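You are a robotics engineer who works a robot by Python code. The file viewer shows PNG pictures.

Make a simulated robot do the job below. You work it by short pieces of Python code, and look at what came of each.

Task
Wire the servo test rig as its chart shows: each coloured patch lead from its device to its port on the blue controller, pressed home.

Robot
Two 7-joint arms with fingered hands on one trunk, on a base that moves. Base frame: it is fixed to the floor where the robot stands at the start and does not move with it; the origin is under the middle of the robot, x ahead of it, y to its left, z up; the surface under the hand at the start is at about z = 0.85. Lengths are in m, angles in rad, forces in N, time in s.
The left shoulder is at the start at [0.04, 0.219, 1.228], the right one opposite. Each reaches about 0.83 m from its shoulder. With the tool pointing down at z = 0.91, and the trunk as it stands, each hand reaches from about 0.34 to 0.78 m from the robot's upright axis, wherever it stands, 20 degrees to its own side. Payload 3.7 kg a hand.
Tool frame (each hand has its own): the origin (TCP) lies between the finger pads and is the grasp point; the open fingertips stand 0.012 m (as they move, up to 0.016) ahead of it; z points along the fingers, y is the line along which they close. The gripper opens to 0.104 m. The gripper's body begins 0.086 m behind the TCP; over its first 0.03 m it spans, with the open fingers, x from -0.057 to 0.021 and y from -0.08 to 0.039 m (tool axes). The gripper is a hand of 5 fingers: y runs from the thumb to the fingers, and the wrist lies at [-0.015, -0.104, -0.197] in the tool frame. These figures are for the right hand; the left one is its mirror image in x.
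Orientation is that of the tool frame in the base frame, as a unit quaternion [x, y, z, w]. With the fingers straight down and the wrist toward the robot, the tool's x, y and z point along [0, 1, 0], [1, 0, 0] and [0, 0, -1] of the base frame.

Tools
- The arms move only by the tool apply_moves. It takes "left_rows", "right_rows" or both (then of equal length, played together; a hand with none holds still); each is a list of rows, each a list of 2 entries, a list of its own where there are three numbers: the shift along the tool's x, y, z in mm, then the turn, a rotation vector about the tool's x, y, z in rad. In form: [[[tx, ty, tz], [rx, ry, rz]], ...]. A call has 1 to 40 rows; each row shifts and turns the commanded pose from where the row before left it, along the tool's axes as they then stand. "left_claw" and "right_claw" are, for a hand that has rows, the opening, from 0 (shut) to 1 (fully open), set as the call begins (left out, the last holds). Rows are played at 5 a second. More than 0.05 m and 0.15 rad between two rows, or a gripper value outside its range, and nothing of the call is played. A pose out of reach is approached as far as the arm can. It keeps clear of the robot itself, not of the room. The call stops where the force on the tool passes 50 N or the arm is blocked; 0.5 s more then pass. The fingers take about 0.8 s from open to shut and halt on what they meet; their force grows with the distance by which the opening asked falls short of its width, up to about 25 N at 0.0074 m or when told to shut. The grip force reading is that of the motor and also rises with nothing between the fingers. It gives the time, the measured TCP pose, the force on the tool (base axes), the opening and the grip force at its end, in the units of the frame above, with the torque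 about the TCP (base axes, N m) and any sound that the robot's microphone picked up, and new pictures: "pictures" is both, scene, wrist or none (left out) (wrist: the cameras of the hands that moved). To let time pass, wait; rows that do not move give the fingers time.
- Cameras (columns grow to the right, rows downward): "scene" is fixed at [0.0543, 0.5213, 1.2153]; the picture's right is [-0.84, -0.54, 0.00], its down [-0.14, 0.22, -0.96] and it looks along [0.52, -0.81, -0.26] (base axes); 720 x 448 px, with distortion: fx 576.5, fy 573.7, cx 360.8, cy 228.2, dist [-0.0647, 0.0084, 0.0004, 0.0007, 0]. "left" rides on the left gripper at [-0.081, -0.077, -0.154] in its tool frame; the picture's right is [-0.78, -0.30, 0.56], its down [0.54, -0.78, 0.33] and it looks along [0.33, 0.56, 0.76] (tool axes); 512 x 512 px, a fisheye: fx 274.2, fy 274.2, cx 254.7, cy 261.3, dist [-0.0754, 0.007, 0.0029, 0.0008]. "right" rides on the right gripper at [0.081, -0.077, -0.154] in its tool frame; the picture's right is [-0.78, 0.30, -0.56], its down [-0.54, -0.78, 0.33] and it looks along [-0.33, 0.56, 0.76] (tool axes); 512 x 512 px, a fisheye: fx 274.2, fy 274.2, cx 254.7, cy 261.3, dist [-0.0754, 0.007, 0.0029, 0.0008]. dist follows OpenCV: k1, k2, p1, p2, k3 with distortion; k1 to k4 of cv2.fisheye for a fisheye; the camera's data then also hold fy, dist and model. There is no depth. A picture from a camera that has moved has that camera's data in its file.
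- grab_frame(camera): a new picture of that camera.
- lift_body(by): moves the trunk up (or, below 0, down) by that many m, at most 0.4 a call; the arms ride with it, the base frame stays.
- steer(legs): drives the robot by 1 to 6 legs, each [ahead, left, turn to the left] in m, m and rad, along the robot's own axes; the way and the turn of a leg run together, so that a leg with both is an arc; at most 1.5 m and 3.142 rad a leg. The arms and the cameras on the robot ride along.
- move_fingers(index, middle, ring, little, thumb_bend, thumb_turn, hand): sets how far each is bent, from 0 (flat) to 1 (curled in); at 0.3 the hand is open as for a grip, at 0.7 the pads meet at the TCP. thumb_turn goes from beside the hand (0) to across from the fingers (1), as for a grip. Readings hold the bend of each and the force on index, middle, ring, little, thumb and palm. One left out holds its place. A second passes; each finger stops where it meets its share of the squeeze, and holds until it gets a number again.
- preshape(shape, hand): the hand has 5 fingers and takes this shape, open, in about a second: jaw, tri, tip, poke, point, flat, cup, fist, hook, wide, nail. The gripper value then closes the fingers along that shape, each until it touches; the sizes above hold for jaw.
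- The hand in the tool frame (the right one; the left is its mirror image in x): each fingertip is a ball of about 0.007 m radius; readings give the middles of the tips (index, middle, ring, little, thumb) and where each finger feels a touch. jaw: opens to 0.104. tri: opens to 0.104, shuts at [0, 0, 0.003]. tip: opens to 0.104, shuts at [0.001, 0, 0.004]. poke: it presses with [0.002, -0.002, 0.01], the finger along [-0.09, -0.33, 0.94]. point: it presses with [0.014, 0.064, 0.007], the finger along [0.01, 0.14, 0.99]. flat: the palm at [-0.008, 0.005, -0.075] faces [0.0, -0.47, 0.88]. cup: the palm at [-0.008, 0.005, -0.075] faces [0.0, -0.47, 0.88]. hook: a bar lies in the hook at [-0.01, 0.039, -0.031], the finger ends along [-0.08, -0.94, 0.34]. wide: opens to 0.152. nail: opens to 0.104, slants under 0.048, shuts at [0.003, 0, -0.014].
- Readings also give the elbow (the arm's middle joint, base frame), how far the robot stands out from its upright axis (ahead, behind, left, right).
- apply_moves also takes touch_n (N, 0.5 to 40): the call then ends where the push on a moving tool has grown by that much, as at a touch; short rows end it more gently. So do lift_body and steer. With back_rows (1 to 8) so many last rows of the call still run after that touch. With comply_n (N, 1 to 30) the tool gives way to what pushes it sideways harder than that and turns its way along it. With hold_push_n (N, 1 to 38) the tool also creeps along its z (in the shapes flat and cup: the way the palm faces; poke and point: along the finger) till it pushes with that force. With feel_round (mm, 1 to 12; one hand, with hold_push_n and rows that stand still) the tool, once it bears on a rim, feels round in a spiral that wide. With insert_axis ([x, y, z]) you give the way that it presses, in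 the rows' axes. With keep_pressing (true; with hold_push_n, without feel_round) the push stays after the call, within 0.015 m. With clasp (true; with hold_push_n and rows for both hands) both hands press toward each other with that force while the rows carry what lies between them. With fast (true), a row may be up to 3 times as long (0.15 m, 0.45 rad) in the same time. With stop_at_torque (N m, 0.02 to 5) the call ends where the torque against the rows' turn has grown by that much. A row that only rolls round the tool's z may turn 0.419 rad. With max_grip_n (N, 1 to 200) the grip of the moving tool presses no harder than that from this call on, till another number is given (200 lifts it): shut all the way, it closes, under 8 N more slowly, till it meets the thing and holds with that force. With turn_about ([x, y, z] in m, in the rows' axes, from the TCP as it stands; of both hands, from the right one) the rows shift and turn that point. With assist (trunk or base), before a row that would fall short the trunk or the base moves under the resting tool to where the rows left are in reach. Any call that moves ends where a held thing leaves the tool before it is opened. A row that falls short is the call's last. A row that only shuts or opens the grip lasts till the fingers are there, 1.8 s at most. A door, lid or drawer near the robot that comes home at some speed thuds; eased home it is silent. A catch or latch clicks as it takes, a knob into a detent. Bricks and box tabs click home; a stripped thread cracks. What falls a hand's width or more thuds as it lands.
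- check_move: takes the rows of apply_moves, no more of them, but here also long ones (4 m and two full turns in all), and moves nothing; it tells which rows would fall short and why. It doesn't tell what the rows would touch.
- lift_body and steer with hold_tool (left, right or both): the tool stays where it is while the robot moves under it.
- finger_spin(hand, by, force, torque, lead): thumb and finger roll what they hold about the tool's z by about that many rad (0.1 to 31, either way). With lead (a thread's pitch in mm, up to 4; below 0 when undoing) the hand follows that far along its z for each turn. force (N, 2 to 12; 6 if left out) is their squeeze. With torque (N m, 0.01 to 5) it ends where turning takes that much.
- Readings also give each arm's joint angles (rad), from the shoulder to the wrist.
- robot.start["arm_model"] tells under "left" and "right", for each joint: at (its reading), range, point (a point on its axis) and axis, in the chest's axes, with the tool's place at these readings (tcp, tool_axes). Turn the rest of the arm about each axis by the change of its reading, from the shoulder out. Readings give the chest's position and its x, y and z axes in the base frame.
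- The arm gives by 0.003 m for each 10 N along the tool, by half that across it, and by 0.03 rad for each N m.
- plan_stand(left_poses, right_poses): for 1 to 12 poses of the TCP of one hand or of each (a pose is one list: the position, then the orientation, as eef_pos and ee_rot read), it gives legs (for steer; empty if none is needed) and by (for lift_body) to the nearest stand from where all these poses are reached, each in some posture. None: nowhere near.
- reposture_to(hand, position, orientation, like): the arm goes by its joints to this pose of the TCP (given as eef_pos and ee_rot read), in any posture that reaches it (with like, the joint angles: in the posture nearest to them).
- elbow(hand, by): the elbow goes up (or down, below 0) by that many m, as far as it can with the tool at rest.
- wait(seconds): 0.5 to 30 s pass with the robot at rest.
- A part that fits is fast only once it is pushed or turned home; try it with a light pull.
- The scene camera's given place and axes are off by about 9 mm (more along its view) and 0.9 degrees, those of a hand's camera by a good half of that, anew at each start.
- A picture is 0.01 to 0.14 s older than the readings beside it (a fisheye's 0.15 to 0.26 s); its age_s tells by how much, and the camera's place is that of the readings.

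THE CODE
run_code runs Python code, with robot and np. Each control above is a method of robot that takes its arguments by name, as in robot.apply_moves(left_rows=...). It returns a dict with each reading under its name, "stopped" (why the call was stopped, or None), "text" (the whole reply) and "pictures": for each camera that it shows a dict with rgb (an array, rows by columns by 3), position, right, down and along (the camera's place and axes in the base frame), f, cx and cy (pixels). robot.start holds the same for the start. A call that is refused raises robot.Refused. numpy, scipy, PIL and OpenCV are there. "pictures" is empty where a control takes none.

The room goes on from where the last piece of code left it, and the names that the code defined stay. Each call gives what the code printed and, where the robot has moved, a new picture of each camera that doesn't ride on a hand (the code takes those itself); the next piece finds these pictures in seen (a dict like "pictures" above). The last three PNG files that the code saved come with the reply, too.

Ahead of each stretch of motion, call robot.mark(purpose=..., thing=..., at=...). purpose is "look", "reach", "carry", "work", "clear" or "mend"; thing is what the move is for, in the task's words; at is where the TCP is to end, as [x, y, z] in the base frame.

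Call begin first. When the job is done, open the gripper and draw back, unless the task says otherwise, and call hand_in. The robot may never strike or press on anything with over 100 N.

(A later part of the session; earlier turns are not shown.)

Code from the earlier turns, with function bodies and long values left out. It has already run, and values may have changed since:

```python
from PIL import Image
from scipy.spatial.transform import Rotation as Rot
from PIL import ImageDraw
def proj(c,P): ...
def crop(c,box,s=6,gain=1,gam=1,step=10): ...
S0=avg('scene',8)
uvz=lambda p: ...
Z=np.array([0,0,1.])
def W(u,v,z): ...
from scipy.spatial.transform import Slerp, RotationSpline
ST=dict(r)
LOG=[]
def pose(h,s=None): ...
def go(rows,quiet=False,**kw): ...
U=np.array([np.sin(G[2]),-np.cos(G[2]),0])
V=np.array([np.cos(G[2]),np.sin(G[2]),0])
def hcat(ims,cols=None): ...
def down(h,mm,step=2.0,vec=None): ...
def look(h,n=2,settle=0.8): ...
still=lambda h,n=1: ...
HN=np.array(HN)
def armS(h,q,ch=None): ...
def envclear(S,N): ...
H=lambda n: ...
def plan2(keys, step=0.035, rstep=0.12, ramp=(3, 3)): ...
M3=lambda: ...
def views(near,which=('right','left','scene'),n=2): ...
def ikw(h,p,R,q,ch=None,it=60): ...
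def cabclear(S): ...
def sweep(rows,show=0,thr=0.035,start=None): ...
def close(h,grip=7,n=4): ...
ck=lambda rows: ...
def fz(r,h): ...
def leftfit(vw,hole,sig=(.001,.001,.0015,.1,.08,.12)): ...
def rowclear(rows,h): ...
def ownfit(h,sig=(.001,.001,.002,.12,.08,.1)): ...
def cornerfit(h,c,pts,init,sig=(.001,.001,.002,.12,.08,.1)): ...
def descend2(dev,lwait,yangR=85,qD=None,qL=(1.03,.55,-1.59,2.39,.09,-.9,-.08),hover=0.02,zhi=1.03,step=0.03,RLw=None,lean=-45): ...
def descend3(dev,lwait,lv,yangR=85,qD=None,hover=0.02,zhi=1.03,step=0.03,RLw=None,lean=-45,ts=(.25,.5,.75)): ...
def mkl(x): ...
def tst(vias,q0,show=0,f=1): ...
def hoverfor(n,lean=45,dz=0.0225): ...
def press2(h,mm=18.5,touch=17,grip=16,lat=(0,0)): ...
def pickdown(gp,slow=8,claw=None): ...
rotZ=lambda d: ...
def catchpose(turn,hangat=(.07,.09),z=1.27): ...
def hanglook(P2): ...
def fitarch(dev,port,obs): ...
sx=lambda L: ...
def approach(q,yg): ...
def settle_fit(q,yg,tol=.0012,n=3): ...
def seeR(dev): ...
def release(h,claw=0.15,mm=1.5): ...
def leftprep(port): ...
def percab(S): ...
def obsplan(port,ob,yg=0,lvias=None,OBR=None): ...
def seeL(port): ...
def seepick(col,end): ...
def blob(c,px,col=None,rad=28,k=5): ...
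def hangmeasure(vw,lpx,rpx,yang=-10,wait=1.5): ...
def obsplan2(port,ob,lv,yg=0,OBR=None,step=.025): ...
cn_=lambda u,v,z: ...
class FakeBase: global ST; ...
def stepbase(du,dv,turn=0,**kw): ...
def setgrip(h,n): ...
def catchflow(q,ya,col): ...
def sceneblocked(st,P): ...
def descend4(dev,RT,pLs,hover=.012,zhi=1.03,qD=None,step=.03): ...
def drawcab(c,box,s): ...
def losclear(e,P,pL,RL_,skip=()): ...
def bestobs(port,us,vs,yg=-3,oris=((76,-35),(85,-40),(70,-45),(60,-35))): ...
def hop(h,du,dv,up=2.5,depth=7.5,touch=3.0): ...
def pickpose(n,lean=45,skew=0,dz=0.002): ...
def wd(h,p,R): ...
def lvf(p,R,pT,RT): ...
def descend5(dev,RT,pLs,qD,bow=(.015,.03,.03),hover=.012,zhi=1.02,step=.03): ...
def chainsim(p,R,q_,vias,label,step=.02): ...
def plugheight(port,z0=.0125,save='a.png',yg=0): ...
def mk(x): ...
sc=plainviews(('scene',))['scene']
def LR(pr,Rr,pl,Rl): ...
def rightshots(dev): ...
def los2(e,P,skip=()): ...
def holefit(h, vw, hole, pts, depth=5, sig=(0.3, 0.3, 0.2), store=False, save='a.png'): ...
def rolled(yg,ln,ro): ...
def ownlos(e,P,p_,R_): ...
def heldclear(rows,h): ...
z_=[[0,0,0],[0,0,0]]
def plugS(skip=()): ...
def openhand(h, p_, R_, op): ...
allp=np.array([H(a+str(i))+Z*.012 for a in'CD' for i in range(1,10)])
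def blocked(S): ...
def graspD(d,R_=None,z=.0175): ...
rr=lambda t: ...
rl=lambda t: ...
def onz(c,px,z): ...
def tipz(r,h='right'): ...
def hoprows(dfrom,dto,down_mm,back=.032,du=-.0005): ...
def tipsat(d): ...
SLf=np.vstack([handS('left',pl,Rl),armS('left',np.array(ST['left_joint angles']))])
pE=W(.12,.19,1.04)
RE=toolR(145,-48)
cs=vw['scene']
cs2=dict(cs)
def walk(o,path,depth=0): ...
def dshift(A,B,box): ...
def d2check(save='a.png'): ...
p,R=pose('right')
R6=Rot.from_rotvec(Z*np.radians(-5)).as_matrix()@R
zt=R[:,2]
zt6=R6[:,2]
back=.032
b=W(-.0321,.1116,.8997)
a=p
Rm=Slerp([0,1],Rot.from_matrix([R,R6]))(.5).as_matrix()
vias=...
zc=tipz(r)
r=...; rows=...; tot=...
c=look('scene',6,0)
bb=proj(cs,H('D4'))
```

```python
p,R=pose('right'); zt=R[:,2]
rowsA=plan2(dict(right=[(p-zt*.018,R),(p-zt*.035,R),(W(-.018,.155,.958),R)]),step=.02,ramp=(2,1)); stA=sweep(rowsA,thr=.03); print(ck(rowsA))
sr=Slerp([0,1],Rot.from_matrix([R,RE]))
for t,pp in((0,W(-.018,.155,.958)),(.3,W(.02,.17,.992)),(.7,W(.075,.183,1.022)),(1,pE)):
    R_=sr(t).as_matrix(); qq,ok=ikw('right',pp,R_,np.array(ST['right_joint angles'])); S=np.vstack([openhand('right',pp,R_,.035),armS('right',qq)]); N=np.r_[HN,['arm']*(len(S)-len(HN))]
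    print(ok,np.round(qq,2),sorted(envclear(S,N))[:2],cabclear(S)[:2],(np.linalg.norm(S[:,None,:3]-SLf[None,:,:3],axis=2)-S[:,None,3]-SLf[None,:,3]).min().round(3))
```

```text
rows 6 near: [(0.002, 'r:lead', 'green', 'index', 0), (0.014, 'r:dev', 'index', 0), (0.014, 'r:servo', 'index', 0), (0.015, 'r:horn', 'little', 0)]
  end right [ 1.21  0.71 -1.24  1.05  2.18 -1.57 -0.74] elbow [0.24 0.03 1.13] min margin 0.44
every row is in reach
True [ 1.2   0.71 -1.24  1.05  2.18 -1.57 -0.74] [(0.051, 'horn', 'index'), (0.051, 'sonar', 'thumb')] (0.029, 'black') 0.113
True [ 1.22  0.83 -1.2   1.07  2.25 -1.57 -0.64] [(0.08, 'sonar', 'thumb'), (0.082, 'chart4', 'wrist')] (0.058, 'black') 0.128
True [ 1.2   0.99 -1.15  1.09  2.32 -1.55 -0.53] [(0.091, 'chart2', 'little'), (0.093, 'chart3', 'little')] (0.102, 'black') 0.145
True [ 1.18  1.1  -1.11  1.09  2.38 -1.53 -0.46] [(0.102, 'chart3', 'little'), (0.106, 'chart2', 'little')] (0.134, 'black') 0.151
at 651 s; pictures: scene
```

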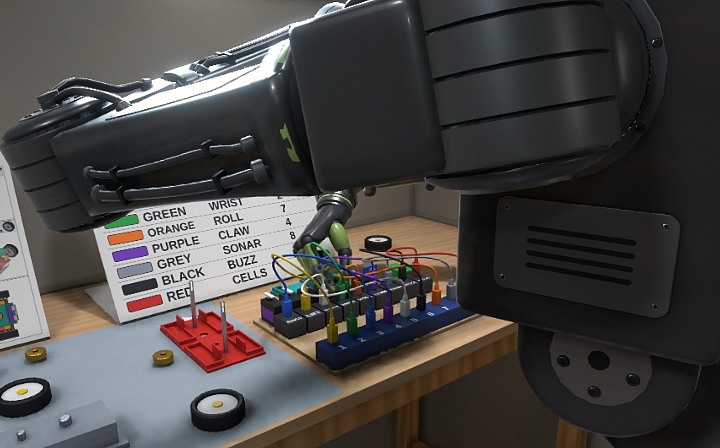

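```python
robot.mark(purpose='clear',thing='servo test rig',at=[float(x) for x in pE])
r=go({'right_rows':[[list(map(float,R.T@(-Z)*1.8)),[0,0,0]],z_]+rowsA['right_rows']},right_claw=0.125)
if not r['stopped']:
    rowsB=plan2(dict(right=[(W(.02,.17,.992),sr(.3).as_matrix()),(W(.075,.183,1.022),sr(.7).as_matrix()),(pE,RE)]),step=.035,ramp=(1,3))
    print(ck(rowsB)); r=go(rowsB,right_claw=0.7)
vw=views(H('D5'),n=6); cf=vw['scene']
for k in ['D%d'%i for i in range(1,10)]+['C%d'%i for i in range(1,9)]:
    bb=proj(cs,H(k)); box=(bb[0]-5,bb[1]-3,bb[0]+5,bb[1]+3.5)
    print(k,'vs early',*dshift(sc['rgb'],cf['rgb'],box),'vs t622',*dshift(cs2['rgb'],cf['rgb'],box))
def marked(c,box,s,keys,gain):
    im=crop(c,box,s,gain=gain,step=0); d=ImageDraw.Draw(im)
    for k in keys:
        L=.023 if k[1]=='9' else .022; w=(.0055 if k[1]=='9' else .005)
        for z in(0,L):
            P_=[H(k)+Z*z+U*a*w+V*b*w for a,b in((-1,1),(-1,-1),(1,-1))]; xy=[tuple((proj(c,q)-box[:2])*s) for q in P_]; d.line(xy,fill=(255,0,255),width=1)
    return im
keys=[a+str(i) for a in'CD' for i in range(1,10)]
marked(cf,np.array((272,245,372,350)),14,keys,1.35).save('a.png'); marked(cf,np.array((362,245,466,335)),14,keys,1.35).save('b.png')
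px=proj(vw['left'],allp); x0,y0=(px.min(0)-22).astype(int); x1,y1=(px.max(0)+22).astype(int)
marked(vw['left'],np.array((x0,y0,x1,y1)),7,keys,1.8).save('c.png')
```

```text
t 653.0 stopped: None
  > right joints allow a turn about the tool's z of: [3.142, -0.524]
  right uvz [-0.0184  0.1549  0.9597] F [ 0.2 -0.3  0.1] T [ 0.02  0.03 -0.04] open 0.0142 grip 0.0 ff [0.0, 0.0, 0.0, 0.0, 0.0, 0.1] 
     q [1.197, 0.712, -1.222, 1.073, 2.168, -1.567, -0.721] elbow [0.237 0.026 1.128] tips [0.0013, 0.0141, 0.0042] [-0.0016, -0.0137, 0.0033]
every row is in reach
t 654.9 stopped: None
  > right joints allow a turn about the tool's z of: [2.618, -0.698]
  right uvz [0.1202 0.1897 1.0383] F [ 0.9 -0.7  0.1] T [-0.02  0.    0.  ] open 0.0723 grip 0.1 ff [0.0, 0.1, 0.0, 0.0, 0.0, 0.0] 
     q [1.185, 1.114, -1.122, 1.119, 2.377, -1.508, -0.436] elbow [ 0.344 -0.035  1.163] tips [-0.0002, 0.0431, 0.0044] [0.0, -0.0452, 0.003]
  cam [-0.1  0.1  0.8 -0.5 -0.  -0.6] C6(0.75 -0.4,-0.3 r0.3) C7(0.72 -0.4,0.2 r0.3) D1(0.74 -0.3,-2.2 r2.0) D3(0.86 -0.2,-0.3 r0.2) D4(0.77 0.7,3.2 r3.5) D5(0.88 0.0,-0.6 r0.6) D6(0.80 -0.0,-0.1 r0.1) D7(0.90 -0.1,0.3 r0.3) D8(0.87 -0.0,0.2 r0.1) D9(0.90 -0.1,0.3 r0.2)
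  cam [ 0.6 -0.4  0.1  1.7  0.8  0. ] C3(0.97 -0.6,0.8 r0.1) C4(0.99 -0.6,0.8 r0.0) C5(0.98 -0.5,0.8 r0.0) C6(0.98 -0.7,0.7 r0.1) C7(0.98 -0.6,0.9 r0.1) D1(0.77 1.2,3.2 r3.0) D3(0.98 -0.6,0.8 r0.0) D5(0.82 -0.2,0.2 r0.6) D6(0.98 -0.6,0.8 r0.1) D7(0.76 -0.2,0.8 r0.4) D8(0.84 -0.8,0.7 r0.2) D9(0.84 -0.4,0.8 r0.2)
D1 vs early [-0.13  0.05] 1.0 vs t622 [-0.02 -0.02] 0.7
D2 vs early [-0.01 -0.05] 1.3 vs t622 [-0.14  0.39] 3.7
D3 vs early [ 0.14 -0.04] 2.9 vs t622 [-0.01  0.  ] 1.2
D4 vs early [-0.21 -0.01] 2.1 vs t622 [ 0.03 -0.01] 1.4
D5 vs early [-0.02 -0.03] 0.7 vs t622 [ 0.02 -0.01] 0.4
D6 vs early [-0.15 -0.17] 2.2 vs t622 [-0.01  0.01] 0.6
D7 vs early [ 1.22 -1.09] 6.2 vs t622 [ 0.01 -0.01] 0.5
D8 vs early [-0.51 -0.49] 9.3 vs t622 [ 0.07 -0.02] 0.8
D9 vs early [-0.21  0.04] 8.6 vs t622 [-0. -0.] 0.2
C1 vs early [ 0.12 -0.05] 1.6 vs t622 [ 0.01 -0.04] 0.9
C2 vs early [0.07 0.13] 0.7 vs t622 [-0.12  0.14] 0.9
C3 vs early [0.16 0.18] 0.8 vs t622 [-0.01  0.09] 0.8
C4 vs early [0.21 0.23] 1.3 vs t622 [ 0.08 -0.13] 0.6
C5 vs early [-0.21  0.27] 5.7 vs t622 [0.02 0.02] 0.7
C6 vs early [-0.06  0.13] 3.8 vs t622 [ 0.01 -0.04] 0.5
C7 vs early [0.03 0.06] 1.4 vs t622 [ 0.02 -0.05] 0.5
C8 vs early [0.   0.02] 0.9 vs t622 [-0.05  0.04] 0.5
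at 655 s; pictures: scene, a.png, b.png, c.png
```

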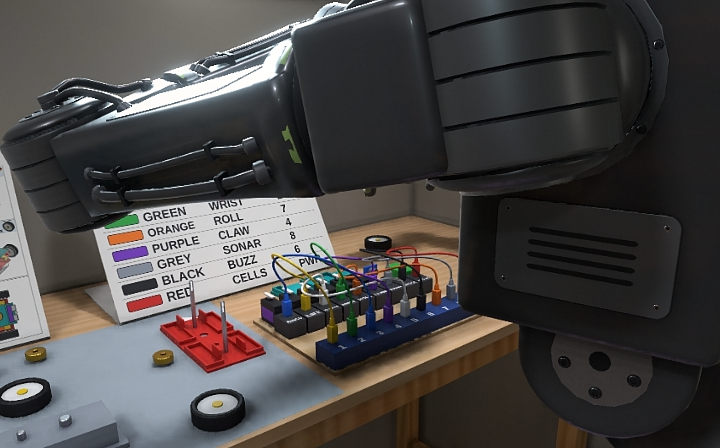

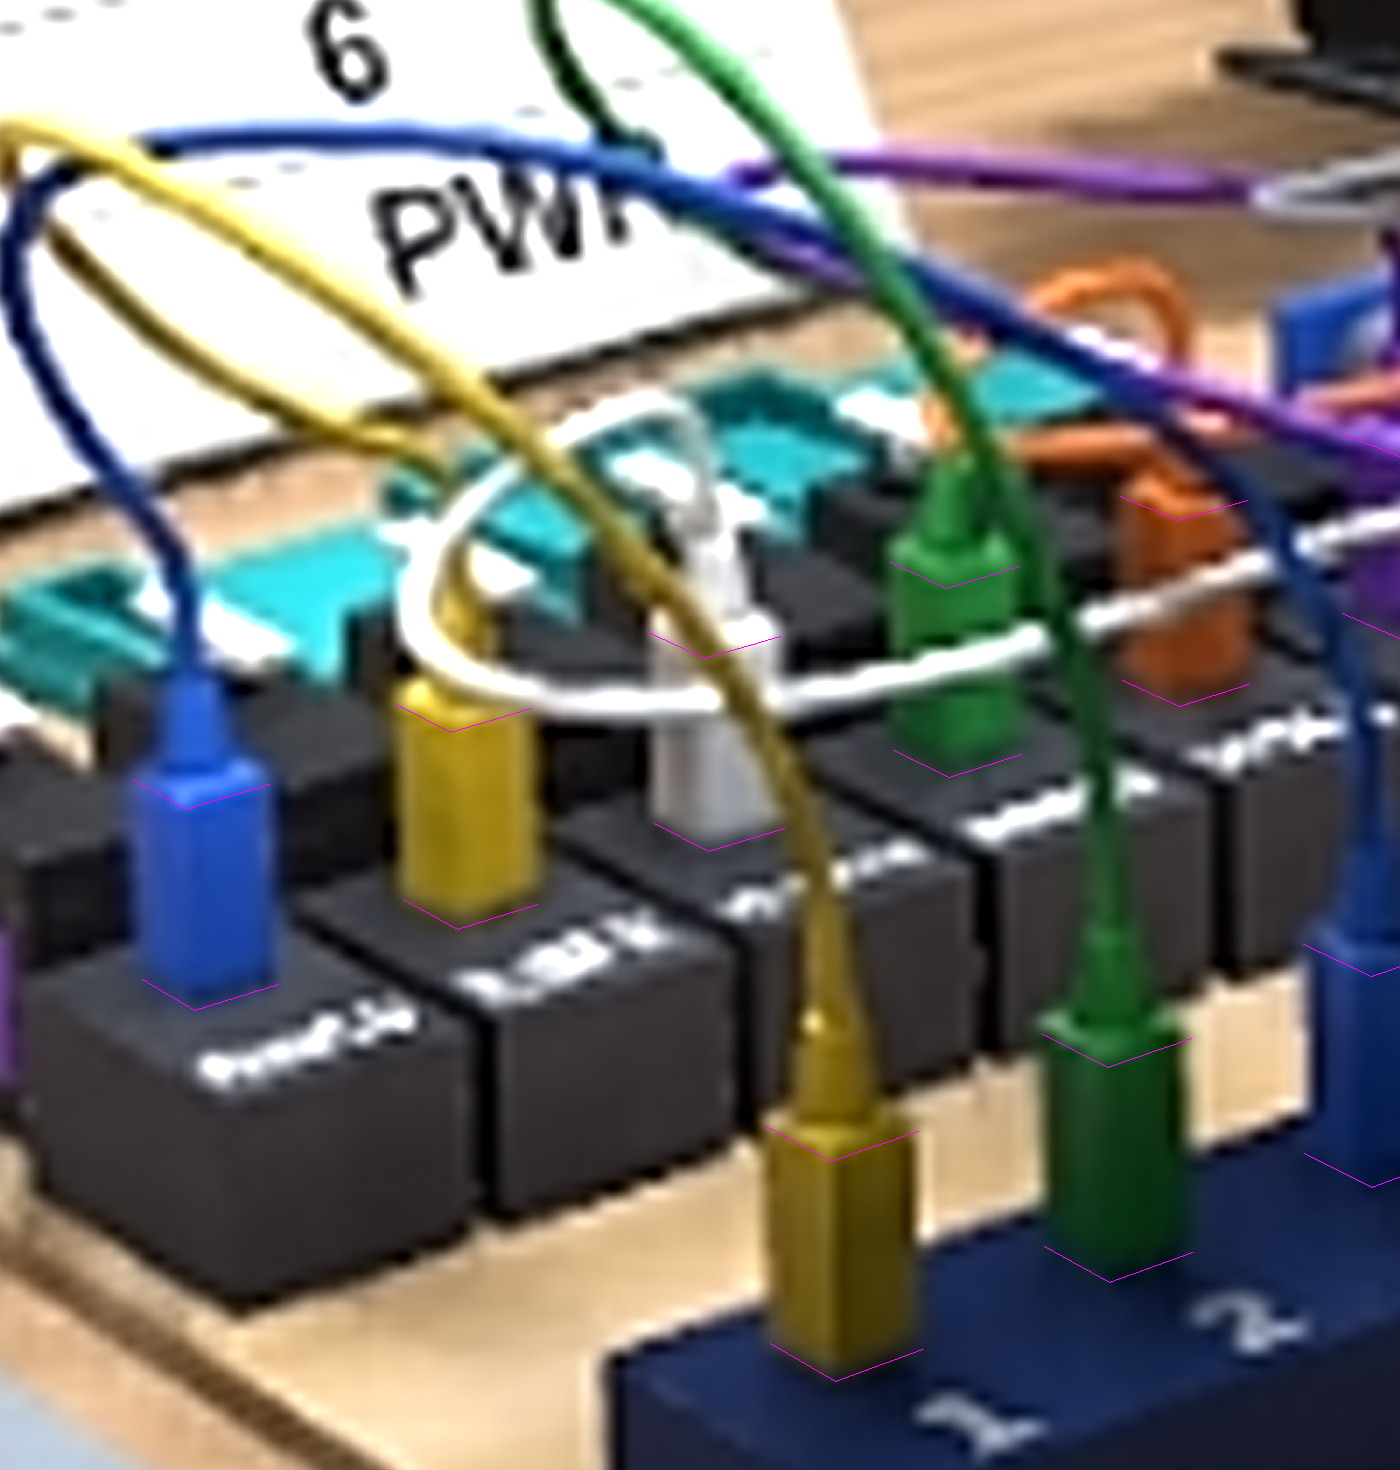

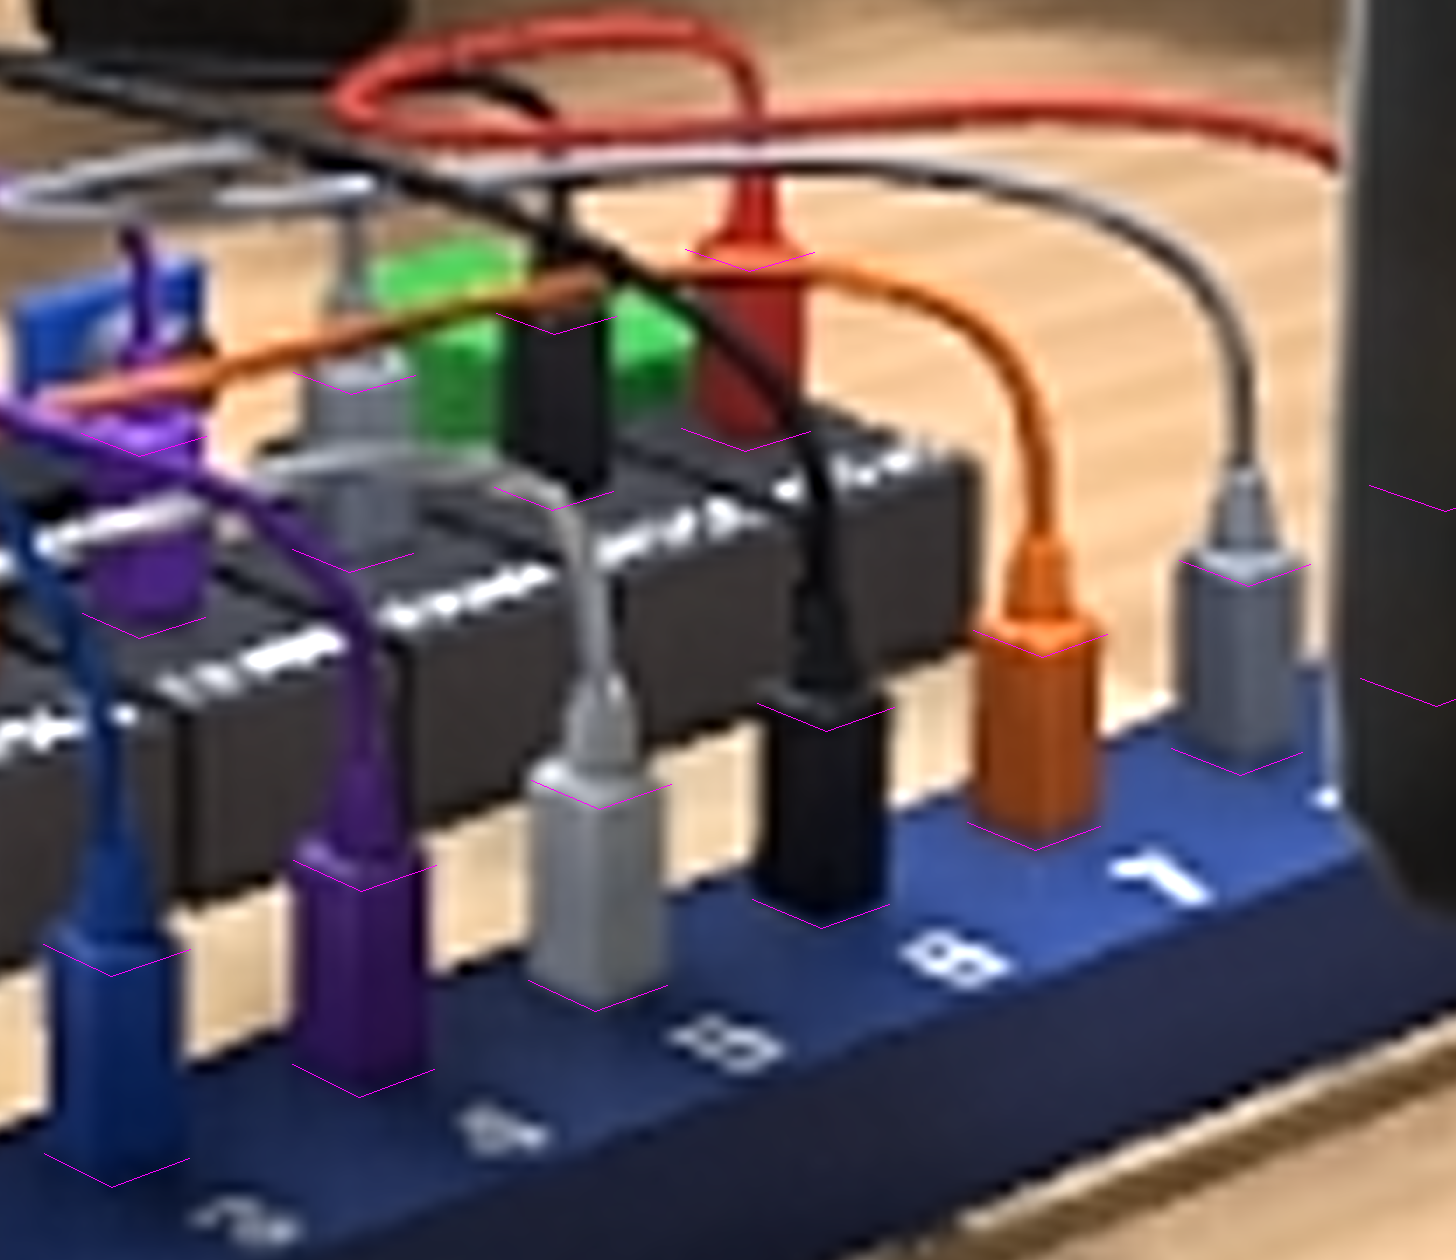

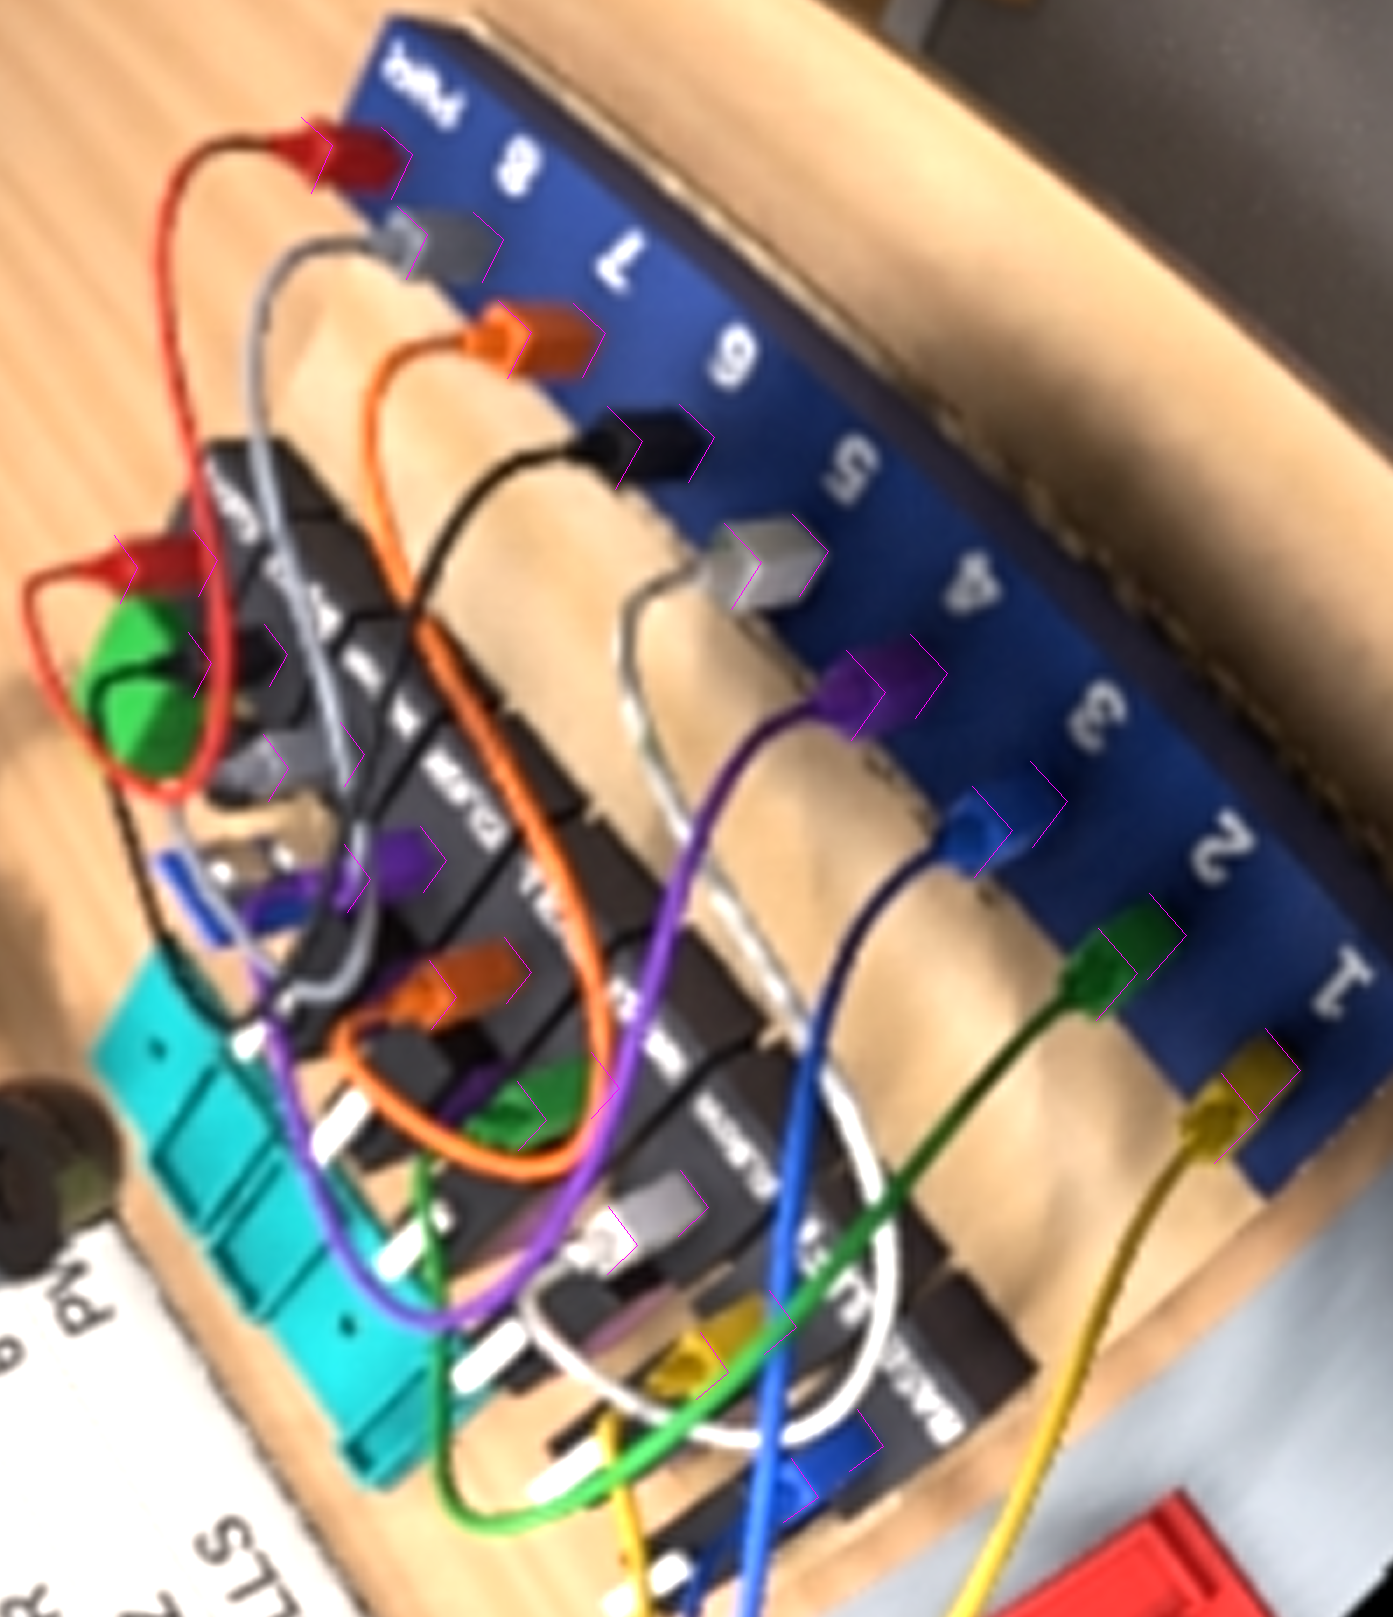

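```python
a=Image.fromarray(S0['rgb'].astype(np.uint8)); b=Image.fromarray(cf['rgb'].astype(np.uint8))
im=Image.new('RGB',(520,2*260)); im.paste(a.crop((0,188,520,448)),(0,0)); im.paste(b.crop((0,188,520,448)),(0,260)); im.resize((1300,1300),Image.BICUBIC).save('a.png')
for nm,box in dict(red_chassis=(165,315,262,370),wheel=(192,395,246,430),wheel_far=(364,236,392,248),gear=(150,350,178,368),ctrl=(318,350,345,370),chart=(130,255,240,300)).items(): print(nm,dshift(S0['rgb'],cf['rgb'],box))
print({h:(np.round(uvz(pose(h)[0]),3),ST[h+'_opening'],ST[h+'_finger forces']) for h in('left','right')})
print(sorted({l for e in LOG for l in e['text'].split('\n') if l.startswith('heard')}),max(np.linalg.norm(e[h+'_contact_force']) for e in LOG for h in('left','right')))
```

```text
red_chassis (array([-0., -0.]), 0.4)
wheel (array([-0.01, -0.01]), 5.4)
wheel_far (array([ 0.15, -0.03]), 7.3)
gear (array([ 0., -0.]), 0.5)
ctrl (array([0.28, 0.27]), 4.1)
chart (array([-0.,  0.]), 0.2)
{'left': (array([-0.019, -0.008,  1.071]), 0.0719, [0.1, 0.1, 0.0, 0.1, 0.0, 0.0]), 'right': (array([0.121, 0.189, 1.039]), 0.0723, [0.0, 0.1, 0.0, 0.0, 0.0, 0.0])}
['heard: pop', 'heard: snap'] 16.943730403898662
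at 655 s; pictures: a.png
```

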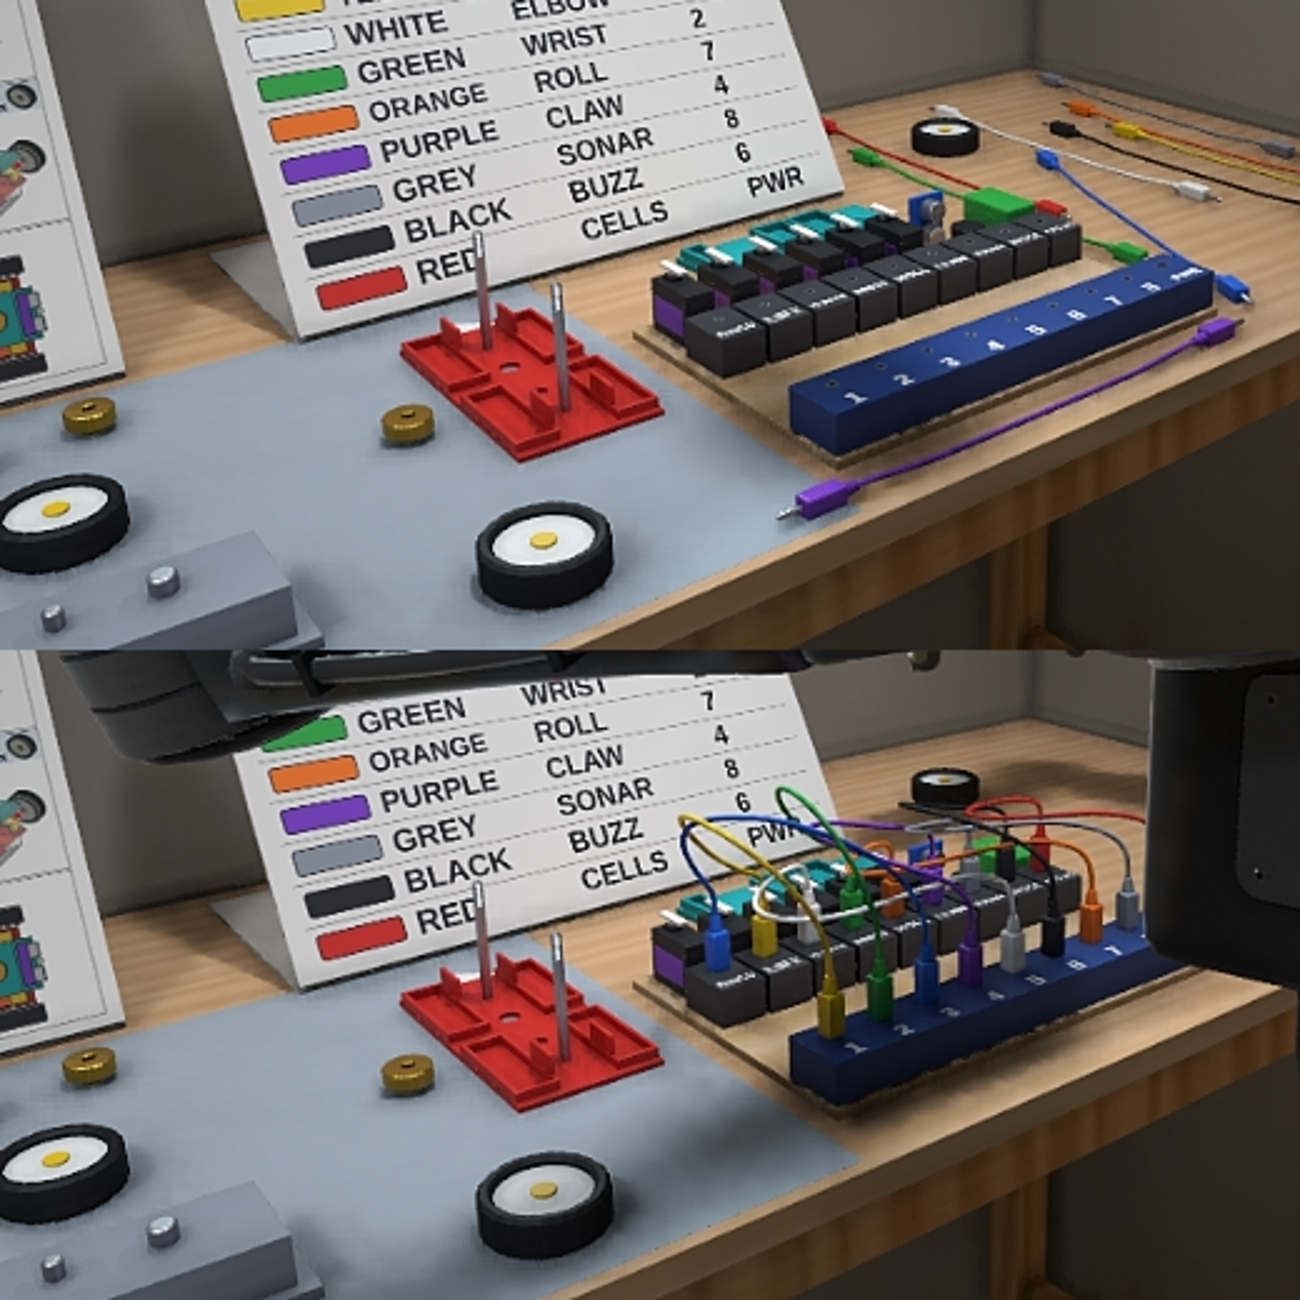

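Request:
hand_in()

```text
Handed in.
```

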